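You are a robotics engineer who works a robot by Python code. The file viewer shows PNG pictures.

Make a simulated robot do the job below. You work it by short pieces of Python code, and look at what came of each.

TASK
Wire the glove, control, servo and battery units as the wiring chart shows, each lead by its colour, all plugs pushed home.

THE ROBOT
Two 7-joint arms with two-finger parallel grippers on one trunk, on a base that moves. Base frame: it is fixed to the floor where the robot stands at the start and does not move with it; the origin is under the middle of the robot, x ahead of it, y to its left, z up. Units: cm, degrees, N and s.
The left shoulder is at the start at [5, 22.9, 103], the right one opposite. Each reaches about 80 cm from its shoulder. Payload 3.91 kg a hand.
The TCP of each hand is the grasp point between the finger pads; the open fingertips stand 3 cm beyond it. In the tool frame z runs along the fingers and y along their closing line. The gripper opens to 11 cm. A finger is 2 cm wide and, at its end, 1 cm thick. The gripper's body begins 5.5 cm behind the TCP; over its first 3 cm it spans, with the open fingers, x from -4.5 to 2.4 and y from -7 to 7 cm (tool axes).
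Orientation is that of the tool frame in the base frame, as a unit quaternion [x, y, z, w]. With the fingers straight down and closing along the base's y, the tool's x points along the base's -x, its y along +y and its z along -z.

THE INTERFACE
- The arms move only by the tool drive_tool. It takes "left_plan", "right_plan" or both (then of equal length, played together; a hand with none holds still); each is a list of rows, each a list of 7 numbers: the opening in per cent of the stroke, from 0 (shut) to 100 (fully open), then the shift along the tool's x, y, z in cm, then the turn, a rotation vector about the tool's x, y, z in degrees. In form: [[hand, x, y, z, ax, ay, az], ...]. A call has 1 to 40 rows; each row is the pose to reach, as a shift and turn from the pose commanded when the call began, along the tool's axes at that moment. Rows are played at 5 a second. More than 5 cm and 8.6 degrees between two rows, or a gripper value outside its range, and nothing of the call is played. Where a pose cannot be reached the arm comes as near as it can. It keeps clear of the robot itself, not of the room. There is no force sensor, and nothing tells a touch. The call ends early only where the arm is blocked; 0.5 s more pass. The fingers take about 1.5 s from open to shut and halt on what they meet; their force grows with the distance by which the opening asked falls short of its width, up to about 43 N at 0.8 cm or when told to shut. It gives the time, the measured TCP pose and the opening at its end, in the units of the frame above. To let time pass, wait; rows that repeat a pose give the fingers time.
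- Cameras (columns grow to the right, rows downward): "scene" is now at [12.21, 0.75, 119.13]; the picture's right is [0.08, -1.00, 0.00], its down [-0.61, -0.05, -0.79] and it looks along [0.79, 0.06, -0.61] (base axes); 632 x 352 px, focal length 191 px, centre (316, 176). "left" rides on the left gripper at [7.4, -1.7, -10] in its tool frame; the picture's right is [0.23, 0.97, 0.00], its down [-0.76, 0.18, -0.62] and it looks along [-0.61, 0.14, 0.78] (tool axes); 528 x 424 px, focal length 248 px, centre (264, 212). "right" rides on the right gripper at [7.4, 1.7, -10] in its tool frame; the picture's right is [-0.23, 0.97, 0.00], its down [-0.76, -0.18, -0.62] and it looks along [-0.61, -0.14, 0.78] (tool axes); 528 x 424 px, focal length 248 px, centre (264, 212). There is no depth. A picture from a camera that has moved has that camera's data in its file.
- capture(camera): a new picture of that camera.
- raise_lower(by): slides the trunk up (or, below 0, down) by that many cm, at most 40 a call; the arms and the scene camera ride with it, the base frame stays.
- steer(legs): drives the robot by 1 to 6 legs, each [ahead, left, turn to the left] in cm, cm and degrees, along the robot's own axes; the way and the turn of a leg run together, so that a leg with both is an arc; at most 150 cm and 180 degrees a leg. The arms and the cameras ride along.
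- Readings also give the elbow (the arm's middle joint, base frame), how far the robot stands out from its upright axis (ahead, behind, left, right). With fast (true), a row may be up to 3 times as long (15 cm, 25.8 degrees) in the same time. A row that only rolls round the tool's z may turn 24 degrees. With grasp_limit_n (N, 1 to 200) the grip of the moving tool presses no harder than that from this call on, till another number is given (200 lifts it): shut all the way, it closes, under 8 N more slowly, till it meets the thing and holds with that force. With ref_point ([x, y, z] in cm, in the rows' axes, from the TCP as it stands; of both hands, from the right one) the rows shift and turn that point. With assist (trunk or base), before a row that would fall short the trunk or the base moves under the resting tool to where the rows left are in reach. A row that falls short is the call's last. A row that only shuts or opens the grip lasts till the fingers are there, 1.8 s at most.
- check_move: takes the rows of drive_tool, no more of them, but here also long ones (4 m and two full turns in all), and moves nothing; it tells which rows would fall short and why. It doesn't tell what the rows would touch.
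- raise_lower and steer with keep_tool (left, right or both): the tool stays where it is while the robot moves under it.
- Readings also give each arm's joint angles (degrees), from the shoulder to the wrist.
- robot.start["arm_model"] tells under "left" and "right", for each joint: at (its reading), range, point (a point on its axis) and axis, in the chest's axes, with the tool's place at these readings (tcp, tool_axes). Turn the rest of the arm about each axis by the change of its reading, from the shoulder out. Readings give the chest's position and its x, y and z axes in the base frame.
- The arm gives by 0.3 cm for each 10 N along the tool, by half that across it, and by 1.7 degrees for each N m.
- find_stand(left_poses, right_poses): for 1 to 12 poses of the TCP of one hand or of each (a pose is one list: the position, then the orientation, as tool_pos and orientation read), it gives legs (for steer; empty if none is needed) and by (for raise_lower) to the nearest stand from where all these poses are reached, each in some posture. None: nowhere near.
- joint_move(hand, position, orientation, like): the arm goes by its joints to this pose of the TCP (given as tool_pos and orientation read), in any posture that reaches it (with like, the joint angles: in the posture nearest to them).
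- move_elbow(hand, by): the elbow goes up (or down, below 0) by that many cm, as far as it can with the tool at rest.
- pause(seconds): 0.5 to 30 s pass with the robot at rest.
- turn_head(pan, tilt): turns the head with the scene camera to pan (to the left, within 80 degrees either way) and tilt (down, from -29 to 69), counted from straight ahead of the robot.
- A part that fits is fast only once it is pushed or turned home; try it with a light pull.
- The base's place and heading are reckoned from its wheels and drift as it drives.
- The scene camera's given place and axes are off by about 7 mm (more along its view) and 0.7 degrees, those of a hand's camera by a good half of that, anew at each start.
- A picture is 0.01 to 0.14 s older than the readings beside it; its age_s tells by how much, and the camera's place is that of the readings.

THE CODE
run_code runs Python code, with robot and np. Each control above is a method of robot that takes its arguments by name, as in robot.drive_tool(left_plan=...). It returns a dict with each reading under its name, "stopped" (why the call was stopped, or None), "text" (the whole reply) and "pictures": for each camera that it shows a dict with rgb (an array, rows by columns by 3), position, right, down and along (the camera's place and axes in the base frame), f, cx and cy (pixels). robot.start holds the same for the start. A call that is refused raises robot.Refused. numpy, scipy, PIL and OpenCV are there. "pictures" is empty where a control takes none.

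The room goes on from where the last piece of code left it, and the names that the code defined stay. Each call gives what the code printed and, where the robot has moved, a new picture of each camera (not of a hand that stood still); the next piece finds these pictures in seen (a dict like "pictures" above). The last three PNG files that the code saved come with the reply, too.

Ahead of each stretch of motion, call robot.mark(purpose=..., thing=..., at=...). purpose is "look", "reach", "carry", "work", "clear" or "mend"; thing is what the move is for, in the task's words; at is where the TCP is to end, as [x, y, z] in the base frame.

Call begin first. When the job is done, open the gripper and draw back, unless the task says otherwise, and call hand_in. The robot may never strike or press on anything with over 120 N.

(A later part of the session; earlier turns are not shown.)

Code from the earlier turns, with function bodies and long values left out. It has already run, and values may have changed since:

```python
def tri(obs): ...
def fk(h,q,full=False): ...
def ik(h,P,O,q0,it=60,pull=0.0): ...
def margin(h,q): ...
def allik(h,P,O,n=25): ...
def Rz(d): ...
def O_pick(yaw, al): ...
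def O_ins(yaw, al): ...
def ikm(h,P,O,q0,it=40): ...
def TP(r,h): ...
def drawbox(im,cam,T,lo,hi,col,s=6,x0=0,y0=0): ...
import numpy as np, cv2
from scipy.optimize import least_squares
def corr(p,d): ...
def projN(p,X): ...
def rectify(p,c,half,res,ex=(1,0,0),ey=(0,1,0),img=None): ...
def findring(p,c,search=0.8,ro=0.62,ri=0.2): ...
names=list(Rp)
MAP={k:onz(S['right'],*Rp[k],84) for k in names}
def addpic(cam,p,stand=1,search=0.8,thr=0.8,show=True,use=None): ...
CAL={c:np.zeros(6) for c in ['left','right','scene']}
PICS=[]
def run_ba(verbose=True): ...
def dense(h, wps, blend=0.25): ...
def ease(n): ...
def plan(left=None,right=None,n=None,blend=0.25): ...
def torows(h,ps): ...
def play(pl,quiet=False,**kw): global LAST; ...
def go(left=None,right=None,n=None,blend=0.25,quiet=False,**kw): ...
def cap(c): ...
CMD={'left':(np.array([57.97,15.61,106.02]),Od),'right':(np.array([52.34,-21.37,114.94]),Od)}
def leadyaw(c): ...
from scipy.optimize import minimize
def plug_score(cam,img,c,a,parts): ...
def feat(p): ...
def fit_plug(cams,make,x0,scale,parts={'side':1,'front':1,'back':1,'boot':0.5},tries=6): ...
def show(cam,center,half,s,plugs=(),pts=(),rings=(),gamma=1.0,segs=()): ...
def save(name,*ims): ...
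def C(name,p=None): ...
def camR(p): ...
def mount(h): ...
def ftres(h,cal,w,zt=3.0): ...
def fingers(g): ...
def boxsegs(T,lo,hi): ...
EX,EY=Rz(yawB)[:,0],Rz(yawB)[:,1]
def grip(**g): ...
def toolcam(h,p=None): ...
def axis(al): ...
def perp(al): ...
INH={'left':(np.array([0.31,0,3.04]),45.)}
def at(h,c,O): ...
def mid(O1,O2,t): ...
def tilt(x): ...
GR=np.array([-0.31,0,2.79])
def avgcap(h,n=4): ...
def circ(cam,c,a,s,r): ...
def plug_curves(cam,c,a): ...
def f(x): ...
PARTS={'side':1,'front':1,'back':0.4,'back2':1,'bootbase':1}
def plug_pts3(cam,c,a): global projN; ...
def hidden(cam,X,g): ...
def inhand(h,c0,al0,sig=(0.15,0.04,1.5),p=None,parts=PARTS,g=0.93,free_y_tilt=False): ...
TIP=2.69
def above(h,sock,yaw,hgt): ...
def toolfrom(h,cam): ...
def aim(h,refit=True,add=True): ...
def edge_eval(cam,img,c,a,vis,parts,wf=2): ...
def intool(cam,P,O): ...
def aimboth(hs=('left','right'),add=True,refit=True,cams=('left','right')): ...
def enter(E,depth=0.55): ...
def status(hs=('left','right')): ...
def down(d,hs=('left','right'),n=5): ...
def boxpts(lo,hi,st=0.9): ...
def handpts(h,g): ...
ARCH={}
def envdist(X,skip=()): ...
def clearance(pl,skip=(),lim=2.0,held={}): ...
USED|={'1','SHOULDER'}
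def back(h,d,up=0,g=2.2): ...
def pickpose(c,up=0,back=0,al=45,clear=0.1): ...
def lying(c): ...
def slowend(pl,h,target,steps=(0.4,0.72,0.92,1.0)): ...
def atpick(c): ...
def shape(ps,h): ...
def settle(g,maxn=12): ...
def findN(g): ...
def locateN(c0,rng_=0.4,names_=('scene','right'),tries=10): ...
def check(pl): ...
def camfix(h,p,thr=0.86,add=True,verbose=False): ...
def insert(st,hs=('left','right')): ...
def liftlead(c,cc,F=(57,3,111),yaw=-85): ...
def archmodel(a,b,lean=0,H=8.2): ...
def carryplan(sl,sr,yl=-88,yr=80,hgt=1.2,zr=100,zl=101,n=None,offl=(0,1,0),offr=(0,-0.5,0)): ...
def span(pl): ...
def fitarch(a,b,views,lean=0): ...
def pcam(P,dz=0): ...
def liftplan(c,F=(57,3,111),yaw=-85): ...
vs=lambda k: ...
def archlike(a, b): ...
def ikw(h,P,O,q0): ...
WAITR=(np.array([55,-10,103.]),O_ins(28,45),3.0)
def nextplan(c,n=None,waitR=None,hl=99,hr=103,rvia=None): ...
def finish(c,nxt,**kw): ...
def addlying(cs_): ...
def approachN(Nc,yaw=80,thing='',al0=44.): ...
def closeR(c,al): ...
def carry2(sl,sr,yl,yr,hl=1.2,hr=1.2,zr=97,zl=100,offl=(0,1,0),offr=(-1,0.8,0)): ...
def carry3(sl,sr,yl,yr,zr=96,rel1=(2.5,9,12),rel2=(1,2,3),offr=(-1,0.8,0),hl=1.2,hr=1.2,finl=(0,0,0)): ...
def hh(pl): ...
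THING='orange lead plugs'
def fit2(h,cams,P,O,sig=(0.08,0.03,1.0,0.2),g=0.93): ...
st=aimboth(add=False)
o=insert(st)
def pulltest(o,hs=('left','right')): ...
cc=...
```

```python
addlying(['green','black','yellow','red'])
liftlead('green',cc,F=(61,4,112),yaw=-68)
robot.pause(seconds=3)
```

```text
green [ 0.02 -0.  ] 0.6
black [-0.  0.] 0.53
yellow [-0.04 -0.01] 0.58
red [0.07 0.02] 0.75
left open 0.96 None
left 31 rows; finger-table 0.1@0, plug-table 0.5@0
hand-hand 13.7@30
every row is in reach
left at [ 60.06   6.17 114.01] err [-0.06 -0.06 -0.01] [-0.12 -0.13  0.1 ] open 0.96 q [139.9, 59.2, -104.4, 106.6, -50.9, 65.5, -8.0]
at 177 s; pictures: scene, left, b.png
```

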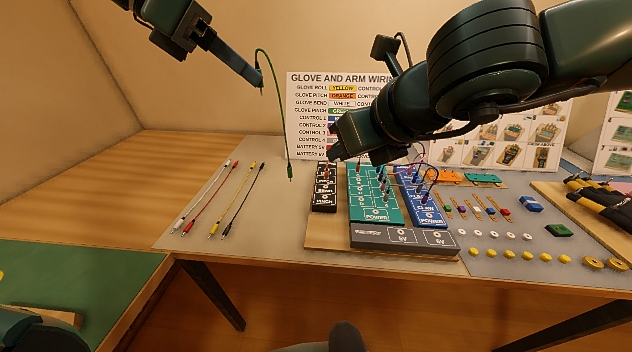

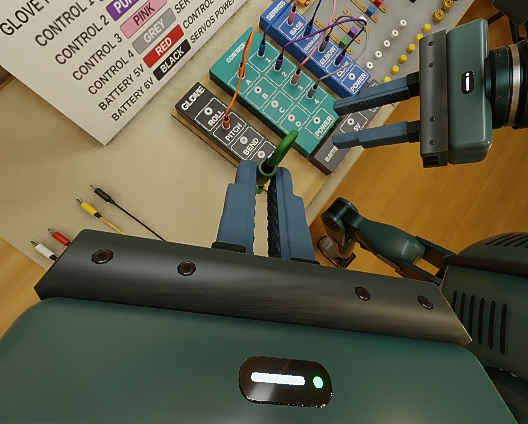

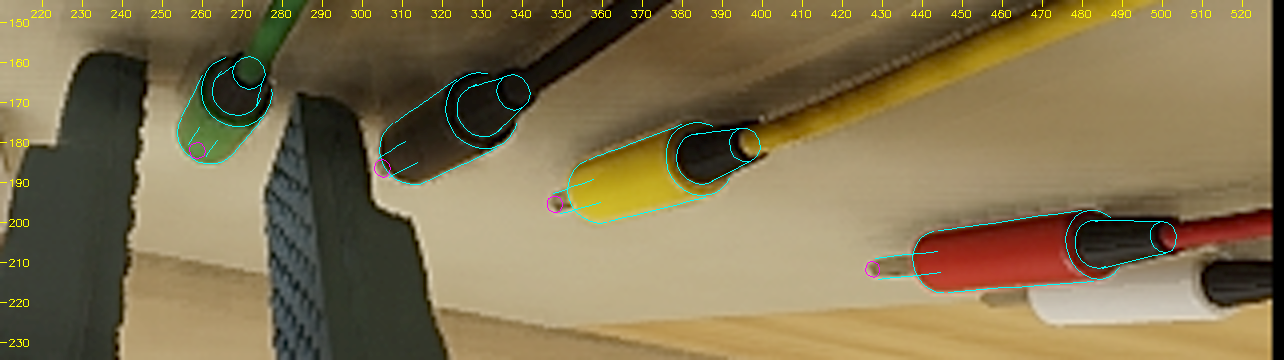

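```python
g=np.array([60.2,0.7,94.1]);settle(g,20);Nc,Nt=locateN(g,[0.8,0.8,0.2],tries=14)
def sideF():
    cam=C('scene',avgcap('scene',3));P,O=CMD['left'];Fc=P+O@INH['left'][0]
    x,s=fit_plug([cam],lambda x:(Fc+x[0]*cam['right']+[0,0,x[1]],[0,0,-1]),[0,0],[0.25,0.3],parts={'front':2,'boot':0.7,'pin':0.7},tries=4);print('F right,up',x,round(s,2))
    return x,show(cam,projN(cam,Fc),20,14,[(Fc+x[0]*cam['right']+[0,0,x[1]],[0,0,-1])],gamma=0.7)
xF,im=sideF()
cs=C('scene');cr=C('right');cl_=C('left');ARCH['orange']=archlike('PITCH','A')
save('b.png',im,show(cr,(390,70),(100,70),4,segs=[ARCH['orange']]),show(cl_,(225,70),(50,70),4,segs=[ARCH['orange']]))
```

```text
motion [16.  7. 25. 26.  7. 11. 17.  6.  2.]
N [60.37  0.74 94.14] tilt [-2.    0.02] score 0.8
F right,up [-0.08  0.12] 0.8
at 177 s; pictures: a.png, b.png
```

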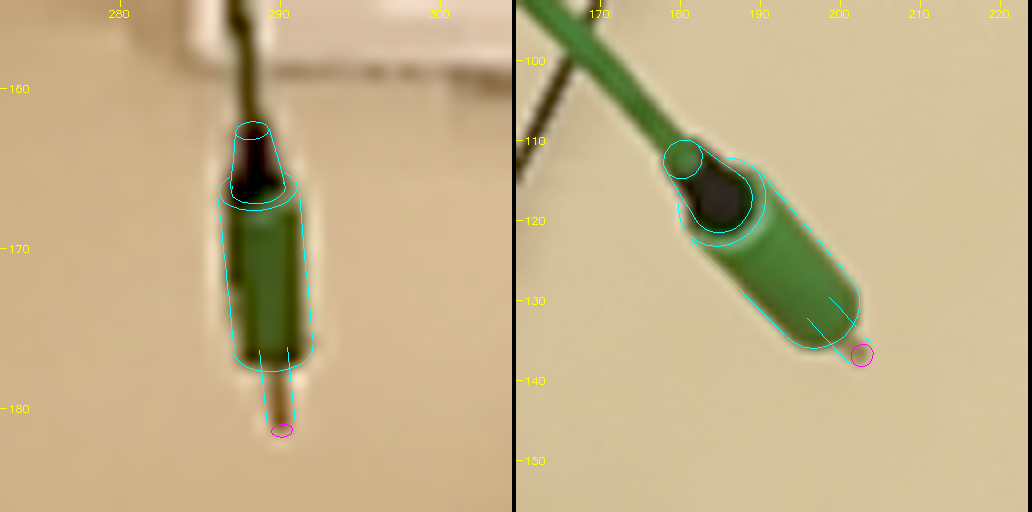

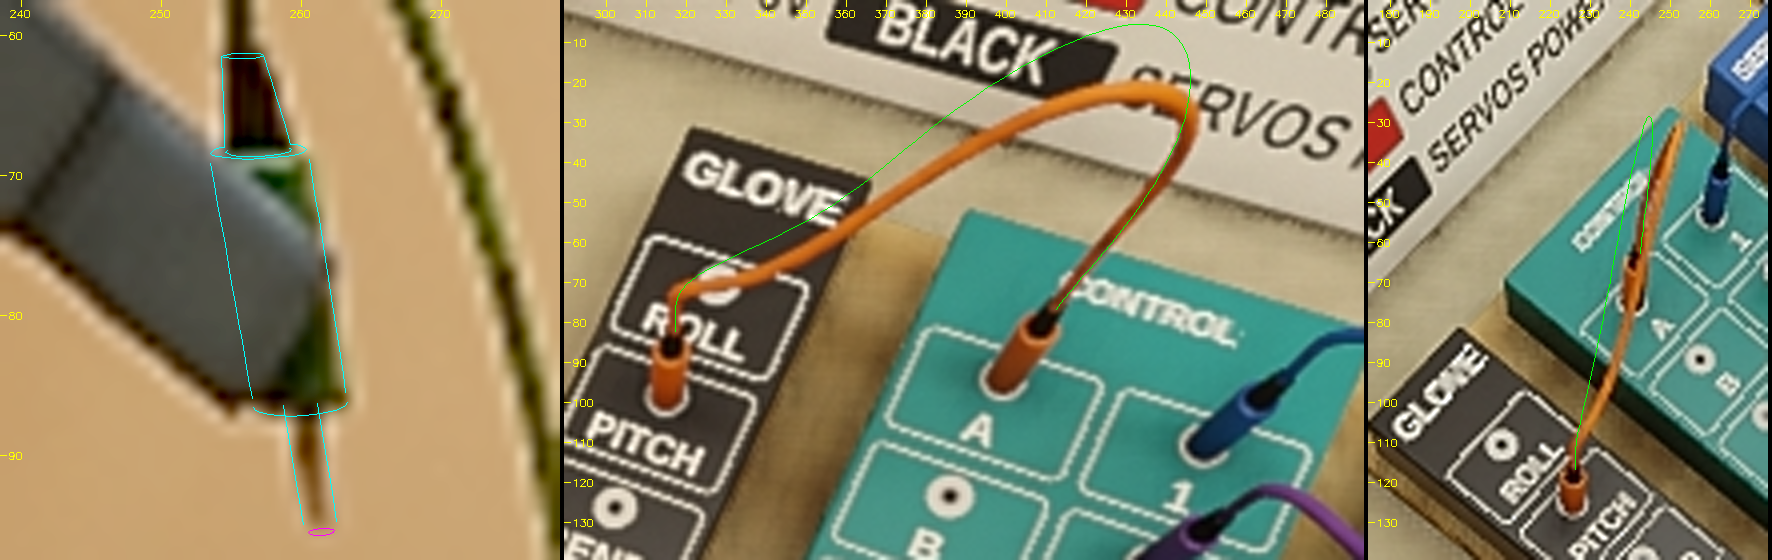

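```python
c,al,i1=approachN(Nc,yaw=20,thing='green lead, second plug',al0=46)
if np.linalg.norm(c-GR)<0.5: i2=closeR(c,al);save('b.png',i1,i2)
else: save('b.png',i1);raise RuntimeError('off')
ARCH['orange']=ARCH['orange']+np.outer((ARCH['orange'][:,2]-87.4)/8.7,[-1,-0.3,0])
pl=carry3('PINCH','B',-80,-15,finl=(4.2,2,4.5),offr=(-2,0.5,0),rel2=(0,1,4));clearance(pl,held=['left','right'],lim=3);span(pl);THING='green lead plugs'
if hh(pl)>2.8 and check(pl):
    robot.mark(purpose='carry',thing='green lead',at=pl['right'][-1][0].tolist())
    r=play(pl);st=aimboth(hs=('right',))
```

```text
right 9 rows; 
hand-hand 4.3@8
every row is in reach
right at [58.63  0.08 96.32] err [-0.1  -0.06 -0.01] [-0.13  0.08  0.15] open 3.03 q [126.5, 5.6, -109.0, 110.9, -108.9, 53.9, 88.6]
right perp,y,tilt,ytilt [ 0.08 -0.18  0.2  -1.38] score 0.79 c [-0.26 -0.18  2.85] al 46.2
right open 0.89 None
right perp,y,tilt,ytilt [0.02 0.01 0.08 0.06] score 0.72 c [-0.24  0.01  2.86] al 46.3
left 14 rows; 
right 14 rows; plug-units 1.2@13, finger-archorange 2.5@8, finger-plugA 2.7@13, body-archgrey 2.8@13
hand-hand 4.5@13
plug distance [18. 17. 16. 15. 15. 14. 13. 13. 13. 13. 13. 13. 13. 13.]
hand gaps [4.7 5.6 6.9 7.1 6.4 5.4 5.  5.3 5.4 5.1 4.8 4.6 4.5 4.5]
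every row is in reach
left at [66.9  -2.86 94.18] err [-0.03  0.06 -0.12] [-0.07 -0.1  -0.04] open 0.96 q [111.8, 45.9, -110.4, 101.1, -56.4, 41.2, -28.4]
right at [ 67.91 -16.84  89.99] err [-0.27  0.07  0.06] [0.07 0.22 0.28] open 0.89 q [119.7, 13.3, -124.1, 103.1, -117.0, 62.5, 105.6]
left rings ['C', 'B', 'ROLL'] max px 0.11 d [ 0.01  0.   -0.02  0.    0.01  0.04]
right no rings
right fit2 perp,y,tilt,ray [0.01 0.   0.28 0.01] w [1, 0.6] scores [0.67, 0.56] c [-0.25  0.01  2.87] al 46.6
>> right tip - socket [-0.08  0.07  1.35] axis [-0.35  0.24] tool vs cmd [-0.07  0.05  0.16]
at 184 s; pictures: scene, right, left, b.png, a.png
```

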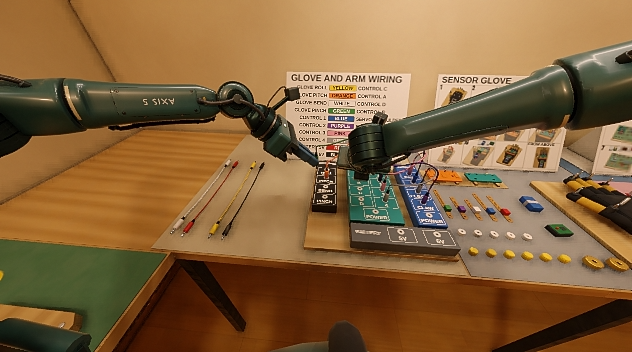

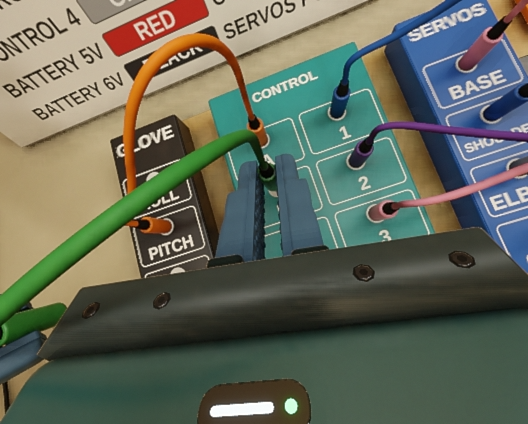

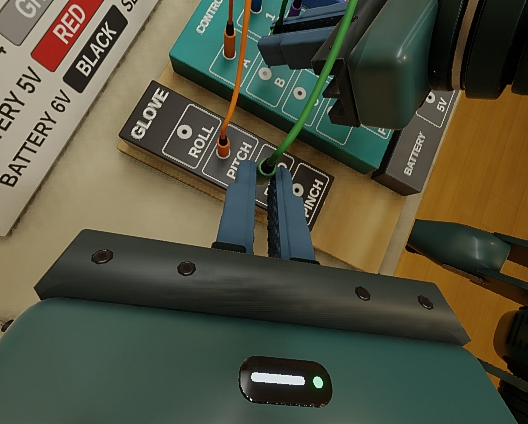

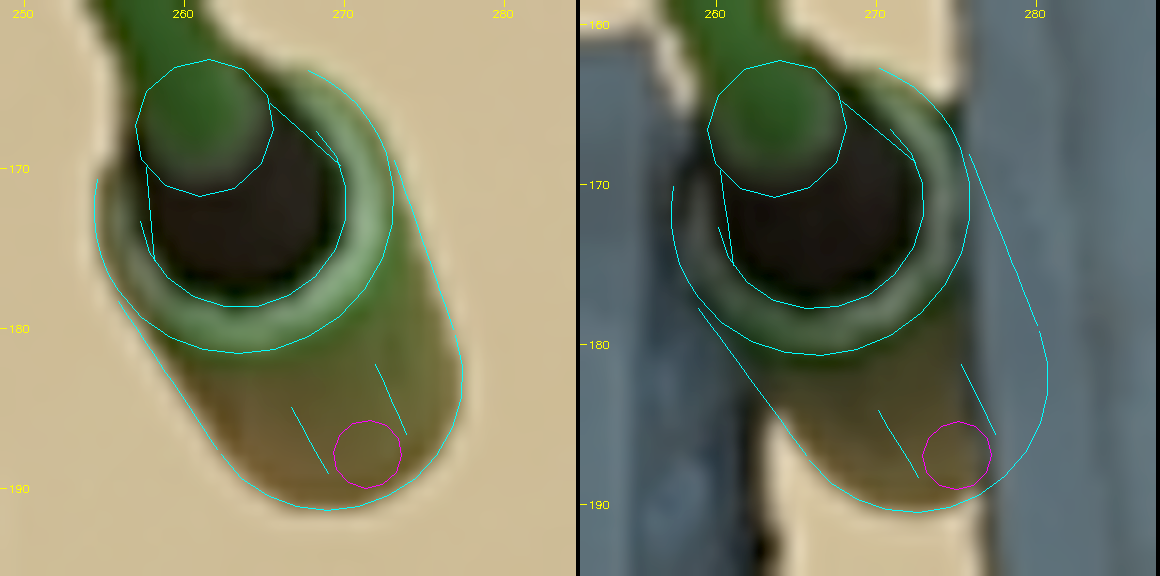

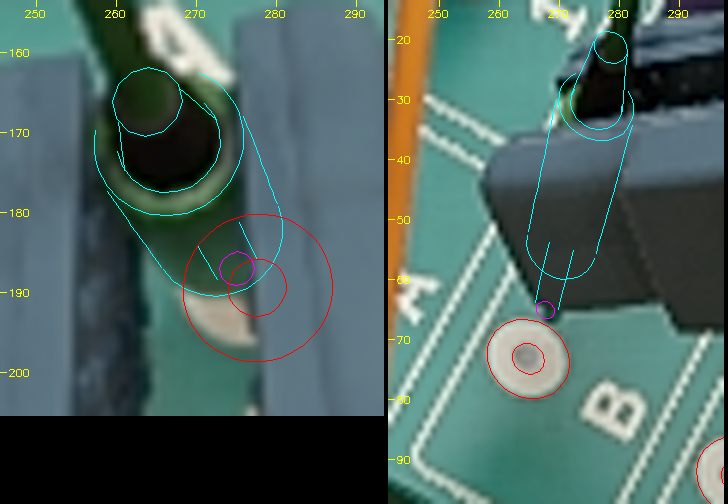

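```python
refs=[pcam(P) for P in PICS if P['cam']!='scene' and P['stand']==1 and sum(k in names for k in P['obs'])>=4]
RES=0.04;HP=0.9
def gray(c): return c['rgb'].min(2).astype(np.float32)
for c in refs: c['g']=gray(c)
def inview(c,X):
    uv=projN(c,X);return (X-c['position'])@c['along']>5 and 22<uv[0]<506 and 22<uv[1]<262
def ncc(a,b): return cv2.matchTemplate(a,b,cv2.TM_CCOEFF_NORMED)
PATCH=[];seenp=[]
for k in names:
    for du,dv in [(-1.7,0),(-1.7,1.6),(-1.7,-1.6),(-2.6,2.4),(-2.6,-2.4),(0.9,2.4),(0.9,-2.4)]+([(3,0),(3,1.5),(3,-1.5)] if k in('ROLL','A','1','BASE') else [])+([(-1,6),(-1,8),(-1,10)] if k=='5V' else []):
        X=MAP[k]+du*EX+dv*EY
        if any(np.linalg.norm(X-q)<1.0 for q in seenp): continue
        seenp.append(X)
        vs_=sorted([(np.linalg.norm(X-c['position']),i) for i,c in enumerate(refs) if inview(c,X)])
        ims=[cv2.GaussianBlur(rectify(refs[i],X,HP,RES,img=refs[i]['g'])[0],(0,0),2.0) for d,i in vs_]
        for a in range(len(ims)):
            sc_=sorted([float(ncc(ims[a],ims[b])[0,0]) for b in range(len(ims)) if b!=a],reverse=True)
            gx,gy=np.gradient(ims[a]);ev=np.linalg.eigvalsh([[(gx*gx).mean(),(gx*gy).mean()],[(gx*gy).mean(),(gy*gy).mean()]])
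            if len(sc_)>=2 and sc_[1]>0.92 and ims[a].std()>18 and ev[0]>0.2*ev[1]: PATCH.append((X,ims[a]));break
print(len(refs),len(PATCH))
def findpatches(pc,thr=0.93):
    g=gray(pc);out=[];sr=0.4
    for X,T in PATCH:
        if not inview(pc,X): continue
        im,gg=rectify(pc,X,HP+sr,RES,img=g);m=ncc(cv2.GaussianBlur(im,(0,0),2.0),T);i,j=np.unravel_index(m.argmax(),m.shape)
        if m[i,j]<thr or not(0<i<m.shape[0]-1 and 0<j<m.shape[1]-1): continue
        di=0.5*(m[i-1,j]-m[i+1,j])/(m[i-1,j]-2*m[i,j]+m[i+1,j]);dj=0.5*(m[i,j-1]-m[i,j+1])/(m[i,j-1]-2*m[i,j]+m[i,j+1]);c0=(m.shape[0]-1)/2
        out.append((X,projN(pc,X+[(i+di-c0)*RES,(j+dj-c0)*RES,0])))
    return out
def camfix(h,p,thr=0.86,add=True,verbose=False):
    pc=corr(p,CAL[h]);obs={}
    for k in names:
        if k in USED: continue
        uv,s=findring(pc,MAP[k],0.5)
        if s>thr: obs[k]=(uv,s)
    pts=[(MAP[k],v[0]) for k,v in obs.items()]+findpatches(pc)
    if not pts: print(h,'NO LANDMARKS');return pc,obs
    X=np.array([a for a,b in pts]);U=np.array([b for a,b in pts])
    s=least_squares(lambda d:np.r_[(projN(corr(p,CAL[h]+d),X)-U).ravel()/0.3,d/[.08,.08,.08,.12,.12,.12]],np.zeros(6),loss='soft_l1',f_scale=1.5)
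    e=np.linalg.norm(projN(corr(p,CAL[h]+s.x),X)-U,axis=1)
    print(h,len(obs),'rings',len(pts)-len(obs),'patches; px median %.2f max %.2f'%(np.median(e),e.max()),'d',s.x)
    return corr(p,CAL[h]+s.x),obs
st=aimboth(hs=('right',))
```

```text
12 99
left 3 rings 13 patches; px median 0.14 max 0.42 d [ 0.01  0.02 -0.05  0.02  0.    0.08]
right 0 rings 20 patches; px median 0.18 max 0.37 d [0.06 0.11 0.02 0.   0.05 0.01]
right fit2 perp,y,tilt,ray [-0.   -0.    0.31  0.14] w [1, 0.6] scores [0.68, 0.63] c [-0.32 -0.    2.99] al 46.9
>> right tip - socket [-0.19  0.06  1.18] axis [-0.66  0.27] tool vs cmd [-0.2   0.04  0.12]
at 184 s; pictures: a.png
```

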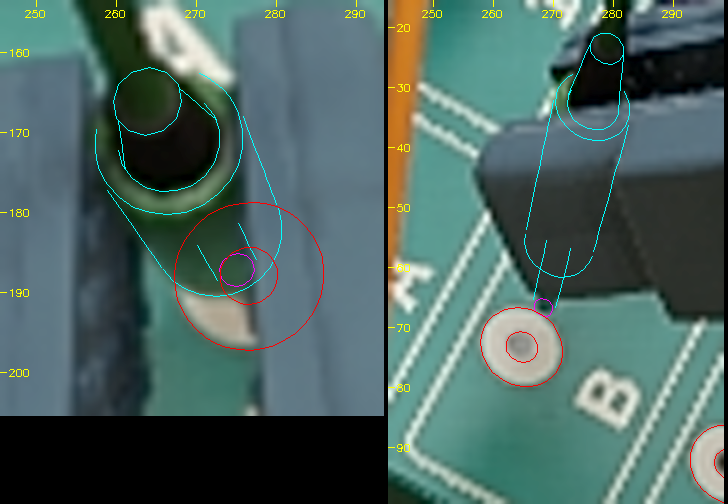

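```python
INH['right']=(np.array([-0.285,0,2.93]),46.6);st['right']=st['right'][:3]+(np.array([-0.19,0.065,1.25]),)
o=insert(st,('right',))
```

```text
right at [ 68.31 -17.06  88.34] err [-0.06 -0.08  0.21] [ 0.09 -0.04  0.17] open 0.89 q [117.6, 12.8, -124.9, 102.6, -119.6, 62.2, 107.3]
left 2 rings 11 patches; px median 0.15 max 0.46 d [ 0.01  0.03 -0.05  0.03  0.    0.08]
right 1 rings 18 patches; px median 0.19 max 0.40 d [ 0.02  0.09 -0.07 -0.12 -0.14 -0.09]
>> right tip - socket [ 0.04 -0.02 -0.37] tool vs cmd [-0.17  0.04  0.3 ]
right at [ 68.19 -16.96  87.41] err [-0.18  0.02  1.  ] [-0.34 -0.86  0.04] open 0.89 q [116.4, 12.1, -125.9, 102.8, -122.1, 62.5, 109.7]
left 1 rings 8 patches; px median 0.18 max 0.24 d [-0.04  0.05  0.01 -0.03 -0.06  0.08]
right 1 rings 14 patches; px median 0.19 max 0.36 d [-0.03  0.12 -0.12 -0.06 -0.01 -0.01]
>> right tip - socket [ 0.04 -0.02 -1.34] tool vs cmd [-0.24  0.07  1.03]
at 187 s; pictures: scene, right, a.png
```

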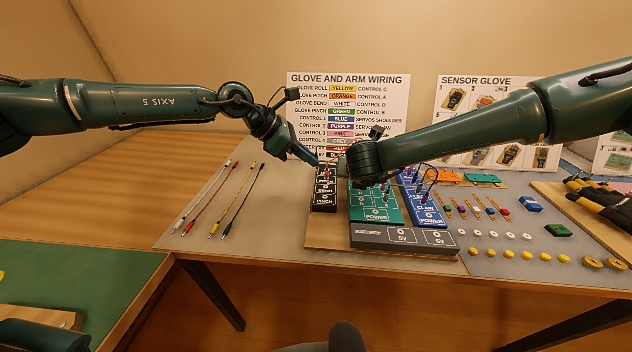

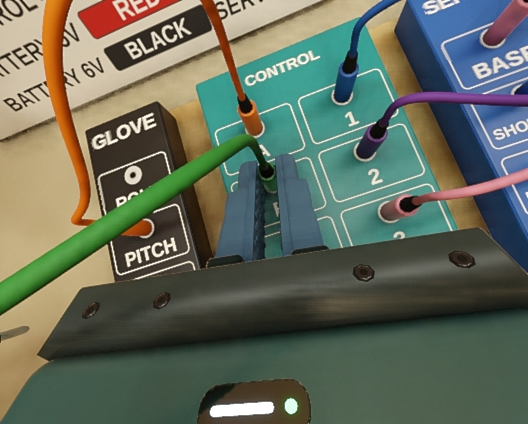

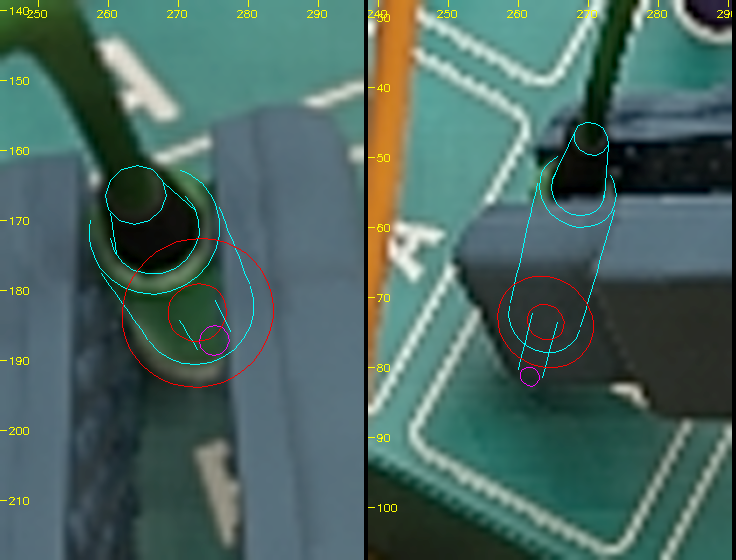

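```python
def pulltest(o,hs=('left','right'),d=1.02):
    robot.mark(purpose='work',thing=THING+' (light pull)',at=(CMD[hs[0]][0]+[0,0,1.0]).tolist())
    down({h:-(d[h] if isinstance(d,dict) else d) for h in hs},hs,n=4);o2=status(hs)
    return all(o2[h][2]-o[h][2]<0.12 and o2[h][2]<-1.27 for h in hs)
assert pulltest(o,('right',),1.1)
USED.add('B')
robot.mark(purpose='clear',thing='green lead',at=WAITR[0].tolist())
grip(right=2.2)
b=back('right',5);W2=(np.array([54,-12,103.]),O_ins(28,45),3.0)
wr=[b+(2,),(np.array([58,-15.5,99.]),mid(b[1],W2[1],0.3),2.6,3),W2+(5,)]
P0,O0=CMD['left'];PL_,OL=above('left','PINCH',-80,1.2)
wl=[(P0+[-0.1,0,0],O0,0,3.5),(PL_+[0,0.3,2.5],OL,0,4),(PL_,OL,0,2.5)]
pl=plan(left=wl,right=wr,blend=0.5);clearance(pl,held=['left'],lim=2.5)
if check(pl):
    robot.mark(purpose='carry',thing='green lead',at=PL_.tolist());r=play(pl);st=aimboth(hs=('left',))
```

```text
right at [ 68.24 -16.97  87.45] err [-0.13  0.01 -0.06] [-0.1   0.2   0.07] open 0.89 q [117.2, 12.0, -126.3, 102.6, -120.3, 61.4, 108.8]
left 1 rings 10 patches; px median 0.13 max 0.31 d [ 0.1   0.05 -0.   -0.03  0.08  0.06]
right 1 rings 14 patches; px median 0.18 max 0.50 d [-0.05  0.12 -0.2   0.02 -0.01  0.07]
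>> right tip - socket [ 0.   -0.01 -1.33] tool vs cmd [-0.19  0.04 -0.03]
right open 2.22 None
left 12 rows; plug-units 1.2@11
right 12 rows; finger-plugB 0.6@0, finger-units 1.5@0, body-archgrey 2.2@0
hand-hand 4.6@0
every row is in reach
left at [62.78 -5.01 89.78] err [ 0.05 -0.09 -0.02] [-0.08 -0.03  0.11] open 0.96 q [112.7, 44.3, -117.9, 110.6, -65.4, 30.0, -18.1]
right at [ 53.94 -12.07 103.07] err [-0.06 -0.07  0.07] [ 0.   -0.36  0.03] open 2.99 q [137.2, 35.4, -108.7, 127.9, -93.7, 49.3, 63.3]
left 6 rings 33 patches; px median 0.15 max 0.63 d [-0.06 -0.02 -0.06  0.02 -0.    0.01]
right 4 rings 42 patches; px median 0.09 max 0.84 d [-0.02  0.04  0.05 -0.02 -0.06 -0.04]
left fit2 perp,y,tilt,ray [ 0.01  0.02 -0.29 -0.12] w [1, 0.6] scores [0.68, 0.62] c [0.33 0.03 3.02] al 44.7
>> left tip - socket [0.04 0.12 1.3 ] axis [ 0.11 -0.35] tool vs cmd [ 0.05  0.12 -0.02]
at 191 s; pictures: scene, right, left, a.png
```

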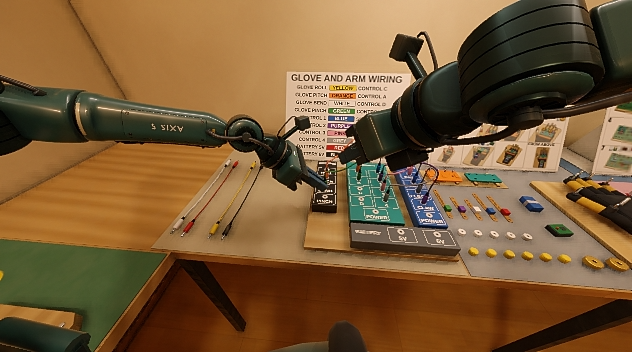

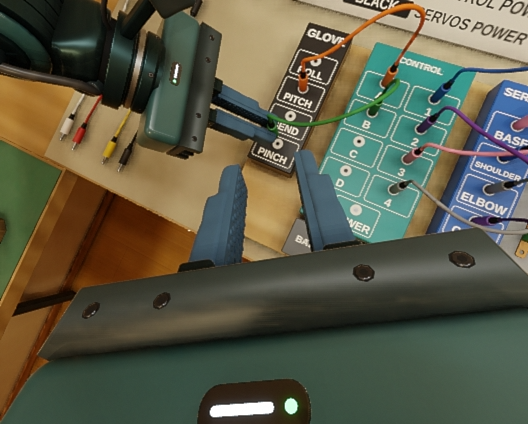

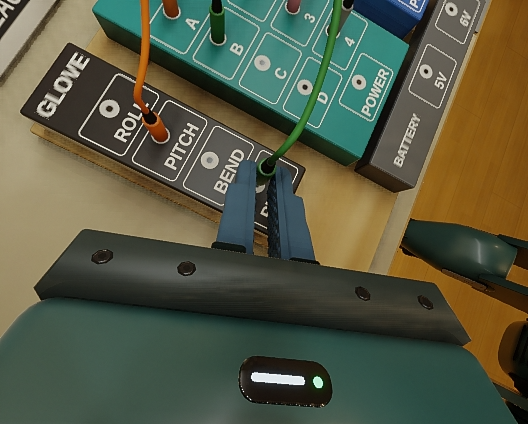

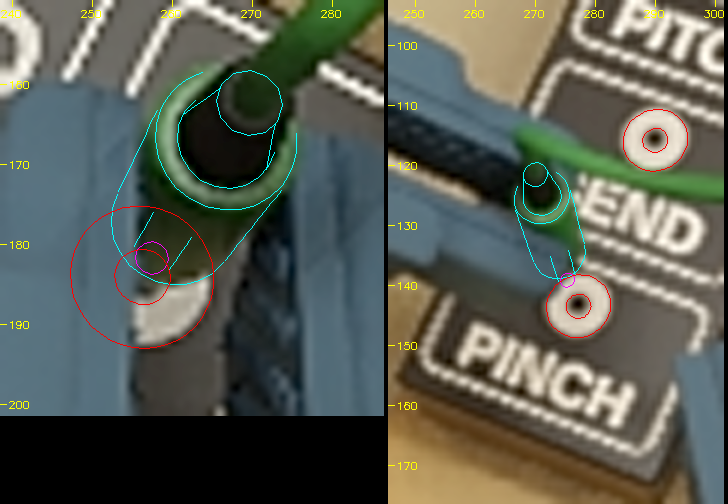

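```python
o=insert(st,('left',))
```

```text
left at [62.64 -5.03 87.93] err [-0.04  0.02 -0.02] [-0.07 -0.1  -0.04] open 0.95 q [111.0, 43.7, -119.2, 110.7, -67.6, 27.5, -17.5]
left 5 rings 27 patches; px median 0.13 max 0.70 d [-0.09 -0.   -0.1   0.07  0.02  0.  ]
right 3 rings 40 patches; px median 0.10 max 0.80 d [-0.02  0.04  0.04 -0.02 -0.06 -0.03]
>> left tip - socket [-0.08  0.01 -0.52] tool vs cmd [-0.03  0.12  0.01]
left at [62.69 -5.02 87.04] err [0.01 0.03 0.81] [-0.74 -0.49  0.01] open 0.96 q [109.5, 43.7, -119.6, 110.6, -68.7, 25.6, -17.9]
left 5 rings 26 patches; px median 0.16 max 0.95 d [-0.13  0.03 -0.01 -0.02 -0.01  0.05]
right 3 rings 40 patches; px median 0.11 max 0.60 d [ 0.08  0.04 -0.03 -0.04  0.05 -0.06]
>> left tip - socket [ 0.01 -0.1  -1.4 ] tool vs cmd [0.02 0.08 0.81]
at 195 s; pictures: scene, left, a.png
```

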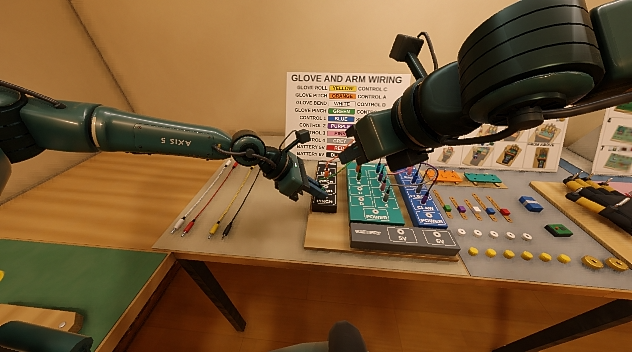

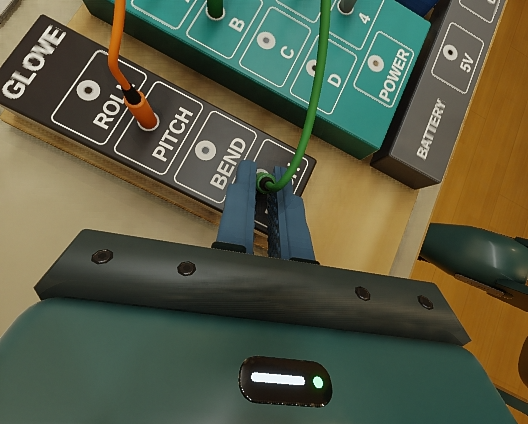

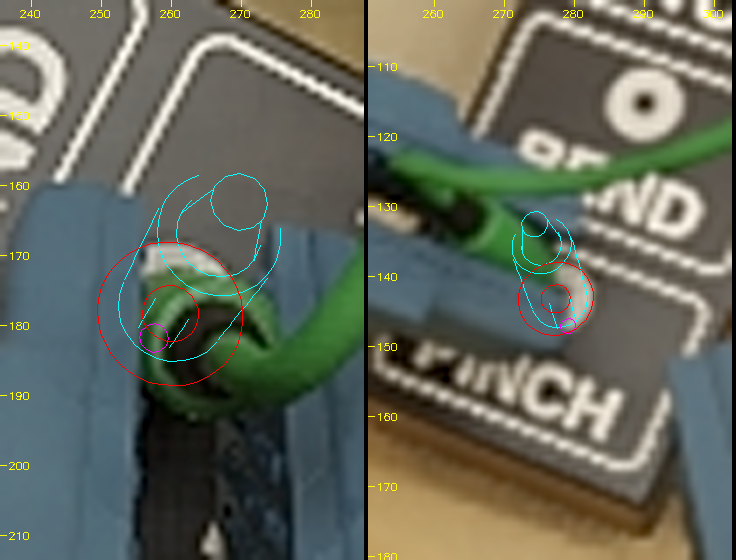

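```python
KL=camfix('left',avgcap('left',3))[0];KR=camfix('right',avgcap('right',3))[0];KS=C('scene',avgcap('scene',4))
X=MAP['PINCH']
save('a.png',show(KL,(264,182),24,18,rings=[X],gamma=0.7),show(KR,(268,135),22,18,rings=[X],gamma=0.7))
save('b.png',show(KS,projN(KS,X+[0,1,2]),22,20,rings=[X],gamma=0.6))
```

```text
left 5 rings 26 patches; px median 0.16 max 0.96 d [-0.13  0.03 -0.01 -0.01 -0.01  0.05]
right 3 rings 40 patches; px median 0.10 max 0.68 d [ 0.08  0.04 -0.03 -0.04  0.05 -0.06]
at 195 s; pictures: a.png, b.png
```

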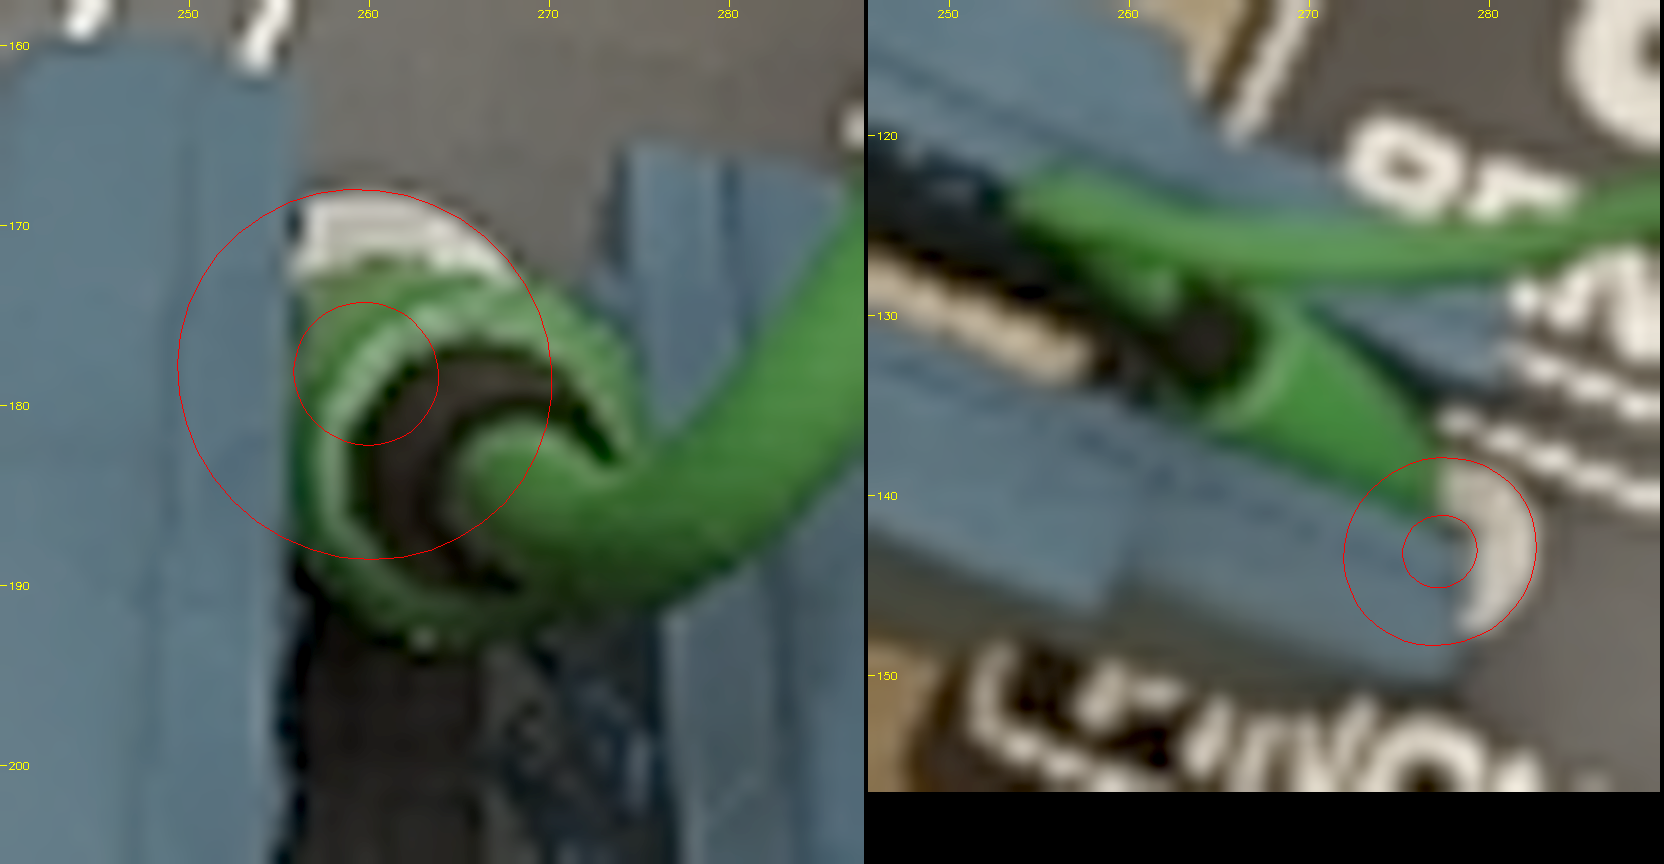

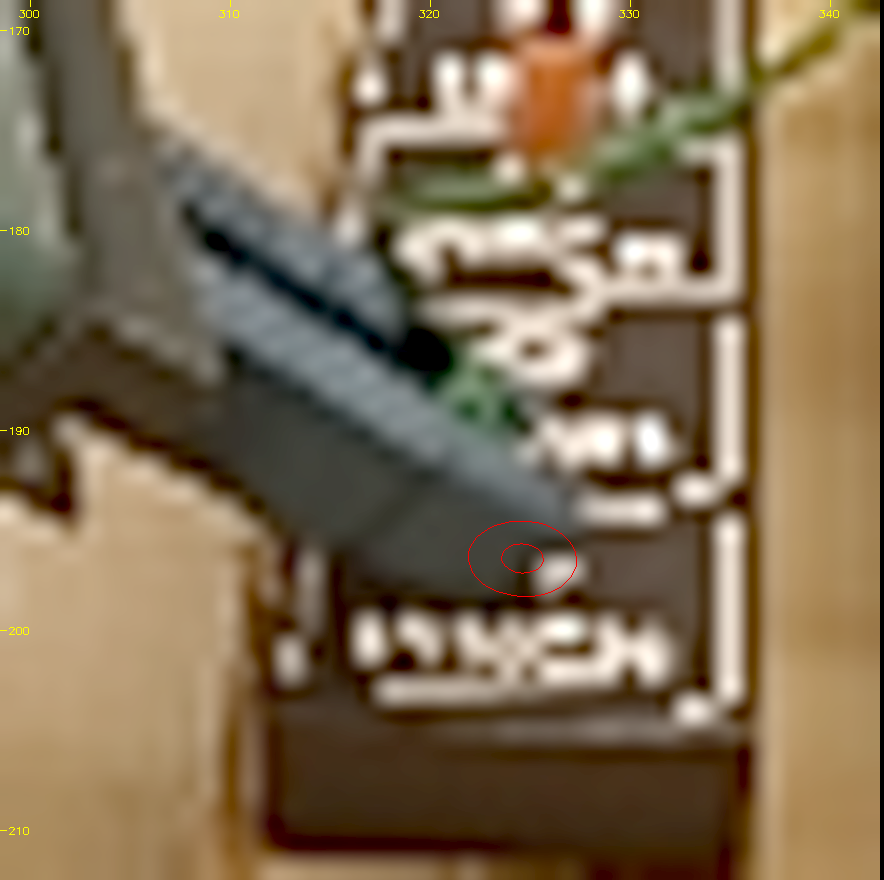

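```python
bk,e=tri([(KL,266.2,183.4),(KR,264.7,132)]);print('back',bk-X,e)
fr,e=tri([(KL,261.5,180.3),(KR,273.3,138.8)]);print('front',fr-X,e,np.linalg.norm(fr-bk))
P,O=toolfrom('left',KL);a=(fr-bk)/np.linalg.norm(fr-bk);print('tool back',O.T@(bk-P),'axis',O.T@a)
c0=O.T@(bk+1.29*a-P);c0[1]=0.02;at_=O.T@a;al0=np.degrees(np.arctan2(-at_[0],at_[2]));print(c0,al0)
INH['left']=(c0,al0);c,al=fit2('left',[KL,KR],P,O,sig=(0.1,0.03,3,0.25));INH['left']=(c,al)
cw=P+O@c;aw=O@axis(al);print('tip',cw+TIP*aw-X,'axis',aw)
save('a.png',show(KL,(264,182),24,16,[(cw,aw)],rings=[X],gamma=0.7),show(KR,(268,135),22,16,[(cw,aw)],rings=[X],gamma=0.7))
```

```text
back [-0.24  1.12  3.41] [0.0, 0.0]
front [-0.05  0.41  1.24] [0.04, 0.04] 2.2884233634152795
tool back [1.03 0.04 0.7 ] axis [-0.46 -0.02  0.89]
[0.44 0.02 1.84] 27.32231232179813
left fit2 perp,y,tilt,ray [-0.02  0.    0.86 -0.06] w [1, 0.6] scores [0.71, 0.65] c [0.45 0.01 1.78] al 28.2
tip [ 0.01 -0.05 -0.32] axis [ 0.06 -0.3  -0.95]
at 195 s; pictures: a.png
```

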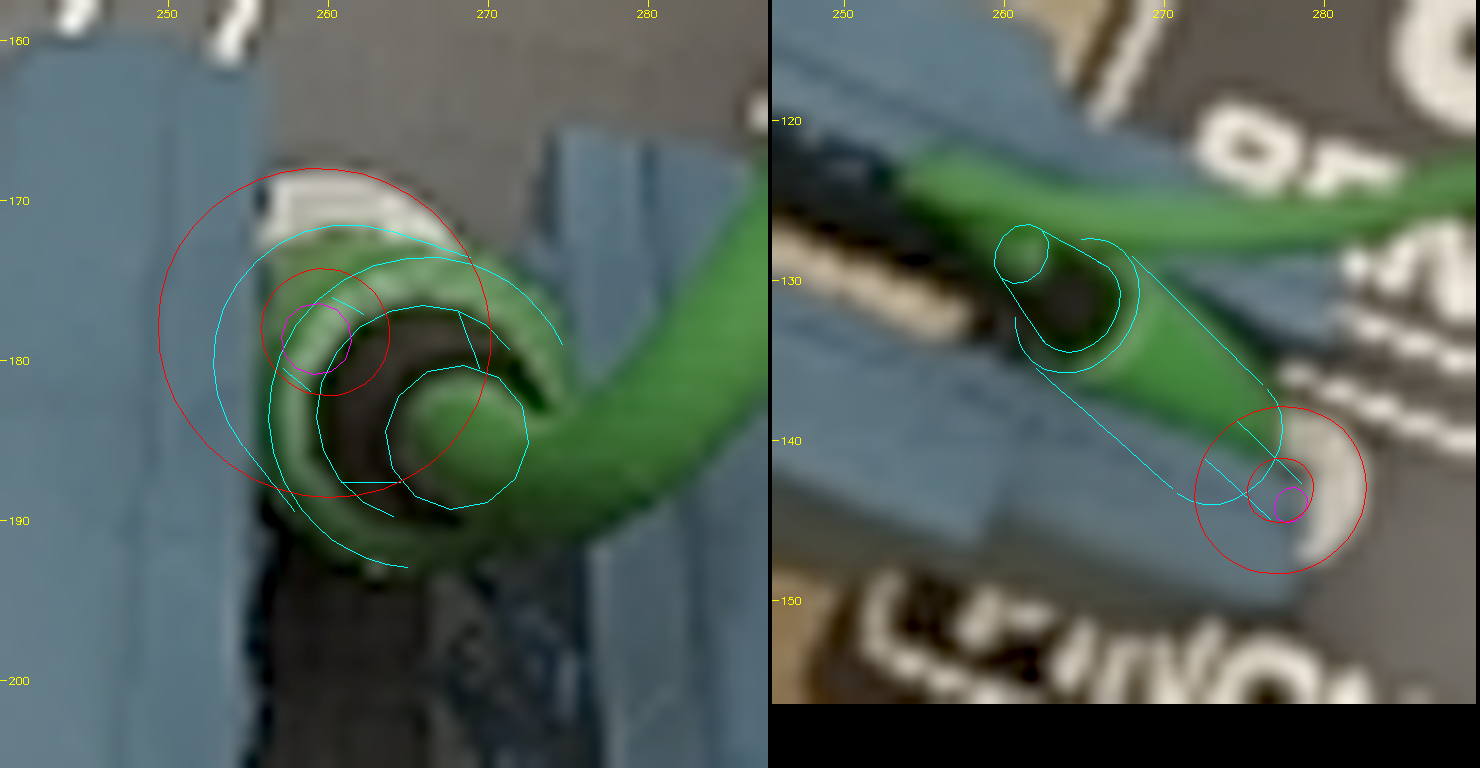

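```python
P0,O0=CMD['left'];PL_,OL=above('left','PINCH',-80,0.7)
wl=[(P0+[0,0.15,1.3],O0,0,2),(PL_,OL,0,4)]
pl=plan(left=wl,blend=0.3);clearance(pl,held=['left'],lim=2.5)
print([np.round(P+O@INH['left'][0]+TIP*O@axis(INH['left'][1])-X,2).tolist() for P,O,g in pl['left']])
if check(pl):
    robot.mark(purpose='mend',thing='green lead plug',at=PL_.tolist());r=play(pl);st=aimboth(hs=('left',))
```

```text
left 8 rows; finger-units 0.0@0, plug-units 0.0@0
hand-hand 5.2@7
[[-0.04, -0.05, -0.93], [-0.04, 0.0, -0.45], [-0.04, 0.04, 0.02], [-0.03, 0.04, 0.23], [-0.02, 0.02, 0.36], [-0.01, 0.0, 0.5], [-0.0, 0.0, 0.63], [0.0, 0.0, 0.7]]
every row is in reach
left at [62.89 -6.24 88.64] err [-0.03 -0.17  0.  ] [-0.17  0.03 -0.14] open 0.96 q [117.4, 32.2, -121.0, 103.6, -64.1, 42.8, -11.9]
left 4 rings 17 patches; px median 0.14 max 0.57 d [ 0.01 -0.02 -0.13  0.02  0.02  0.03]
right 3 rings 41 patches; px median 0.11 max 0.63 d [ 0.06  0.02  0.    0.    0.01 -0.08]
left fit2 perp,y,tilt,ray [ 0.   -0.01  0.37 -0.06] w [1, 0.6] scores [0.74, 0.52] c [ 0.49 -0.    1.73] al 28.6
>> left tip - socket [0.09 0.01 0.8 ] axis [-0.08  0.11] tool vs cmd [0.07 0.01 0.03]
at 197 s; pictures: scene, left, a.png
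```

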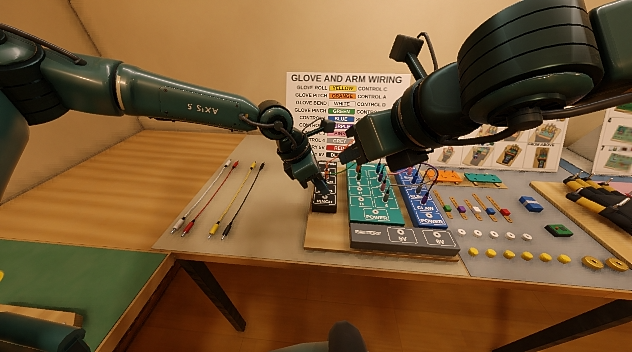

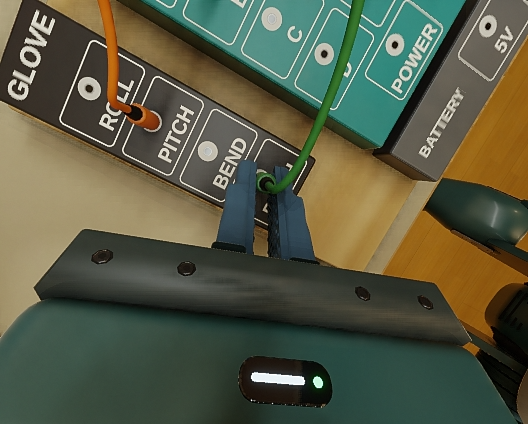

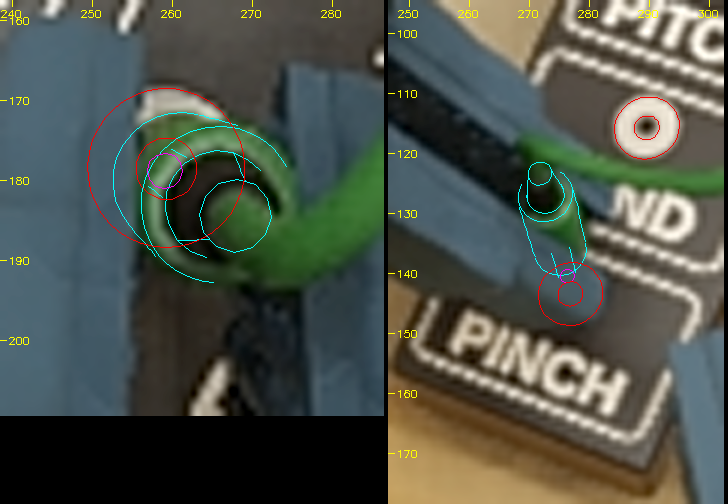

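```python
def near(st,hgt=0.22,purpose='work'):
    W={h:[(CMD[h][0]-[s[3][0],s[3][1],s[3][2]-hgt],CMD[h][1],0)] for h,s in st.items()}
    robot.mark(purpose=purpose,thing=THING,at=list(W.values())[0][-1][0].tolist())
    go(**W,n=4);return aimboth(hs=tuple(st),refit=False)
st=near(st,purpose='mend')
```

```text
left at [62.93 -6.08 87.99] err [ 0.1  -0.01 -0.07] [-0.17  0.03 -0.14] open 0.96 q [117.0, 32.2, -121.4, 103.9, -64.8, 42.0, -11.6]
left 4 rings 16 patches; px median 0.15 max 0.59 d [-0.06  0.   -0.03  0.05  0.04 -0.06]
right 3 rings 37 patches; px median 0.09 max 0.64 d [ 0.05  0.01  0.02  0.    0.02 -0.08]
>> left tip - socket [-0.02  0.07  0.23] axis [-0.14  0.17] tool vs cmd [0.06 0.07 0.04]
at 198 s; pictures: scene, left, a.png
```

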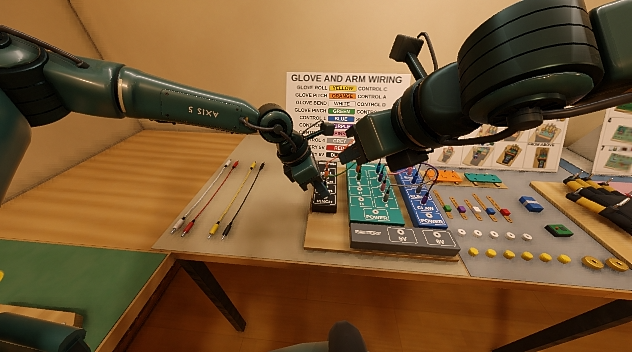

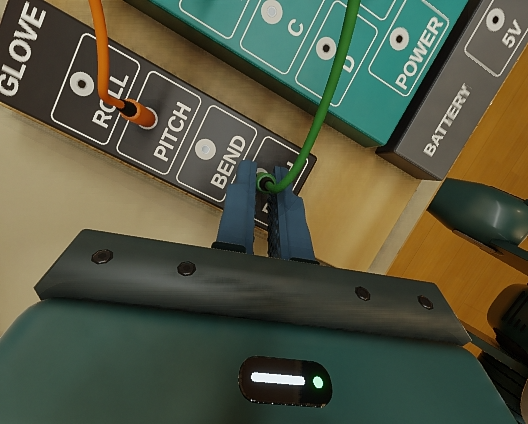

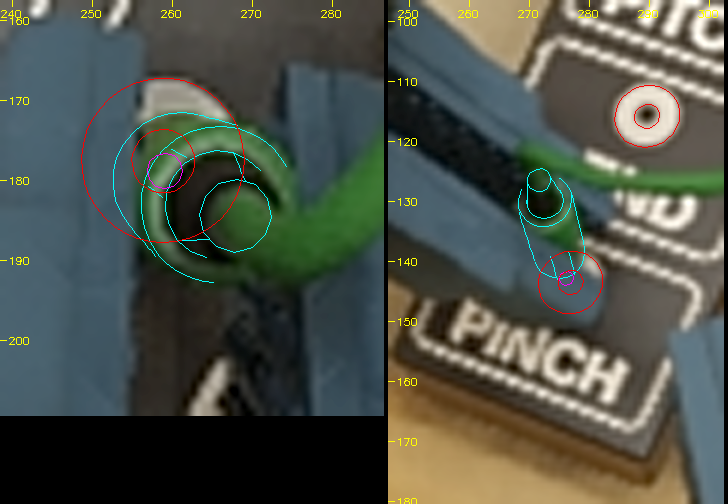

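```python
def slipped(h,ref):
    a=cv2.GaussianBlur(ref[158:196,254:278].astype(np.float32),(0,0),0.6);im=avgcap(h,2)['rgb']
    c,al=INH[h];uv=np.round(projN(toolcam(h,dict(rgb=im)),c-1.29*axis(al))).astype(int)
    T=ref[uv[1]-7:uv[1]+8,uv[0]-7:uv[0]+8].astype(np.float32);I=im[uv[1]-27:uv[1]+28,uv[0]-12:uv[0]+13].astype(np.float32)
    m=cv2.matchTemplate(I,T,cv2.TM_CCOEFF_NORMED);i,j=np.unravel_index(m.argmax(),m.shape)
    print(h,'plug shift in hand, px',(j-5,i-20),'ncc',round(float(m.max()),2));return max(abs(j-5),abs(i-20))>1
def enter2(st,depth=0.55,purpose='work'):
    refs_={h:avgcap(h,2)['rgb'] for h in st};W={}
    for h,s in st.items():
        e=s[3];P,O=CMD[h];W[h]=[(P-[e[0],e[1],0.05],O,0,1.2),(P-[e[0],e[1],e[2]+depth],O,0,2.5)]
    robot.mark(purpose=purpose,thing=THING,at=list(W.values())[0][-1][0].tolist())
    go(**W,blend=0.2);o=status(tuple(st));sl=[slipped(h,refs_[h]) for h in st]
    return o,not any(sl)
o,ok=enter2(st,0.6,'mend')
```

```text
left at [62.91 -6.1  87.42] err [0.06 0.04 0.19] [-0.32  0.02 -0.14] open 0.96 q [116.2, 32.0, -121.8, 103.9, -65.6, 41.1, -11.3]
left 3 rings 14 patches; px median 0.22 max 0.89 d [ 0.   -0.03 -0.06  0.03 -0.02 -0.03]
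right 3 rings 36 patches; px median 0.10 max 0.57 d [ 0.06  0.01  0.02  0.01  0.02 -0.08]
>> left tip - socket [ 0.03 -0.02 -0.45] tool vs cmd [0.08 0.06 0.19]
left plug shift in hand, px (np.int64(0), np.int64(0)) ncc 0.99
at 199 s; pictures: scene, left, a.png
```

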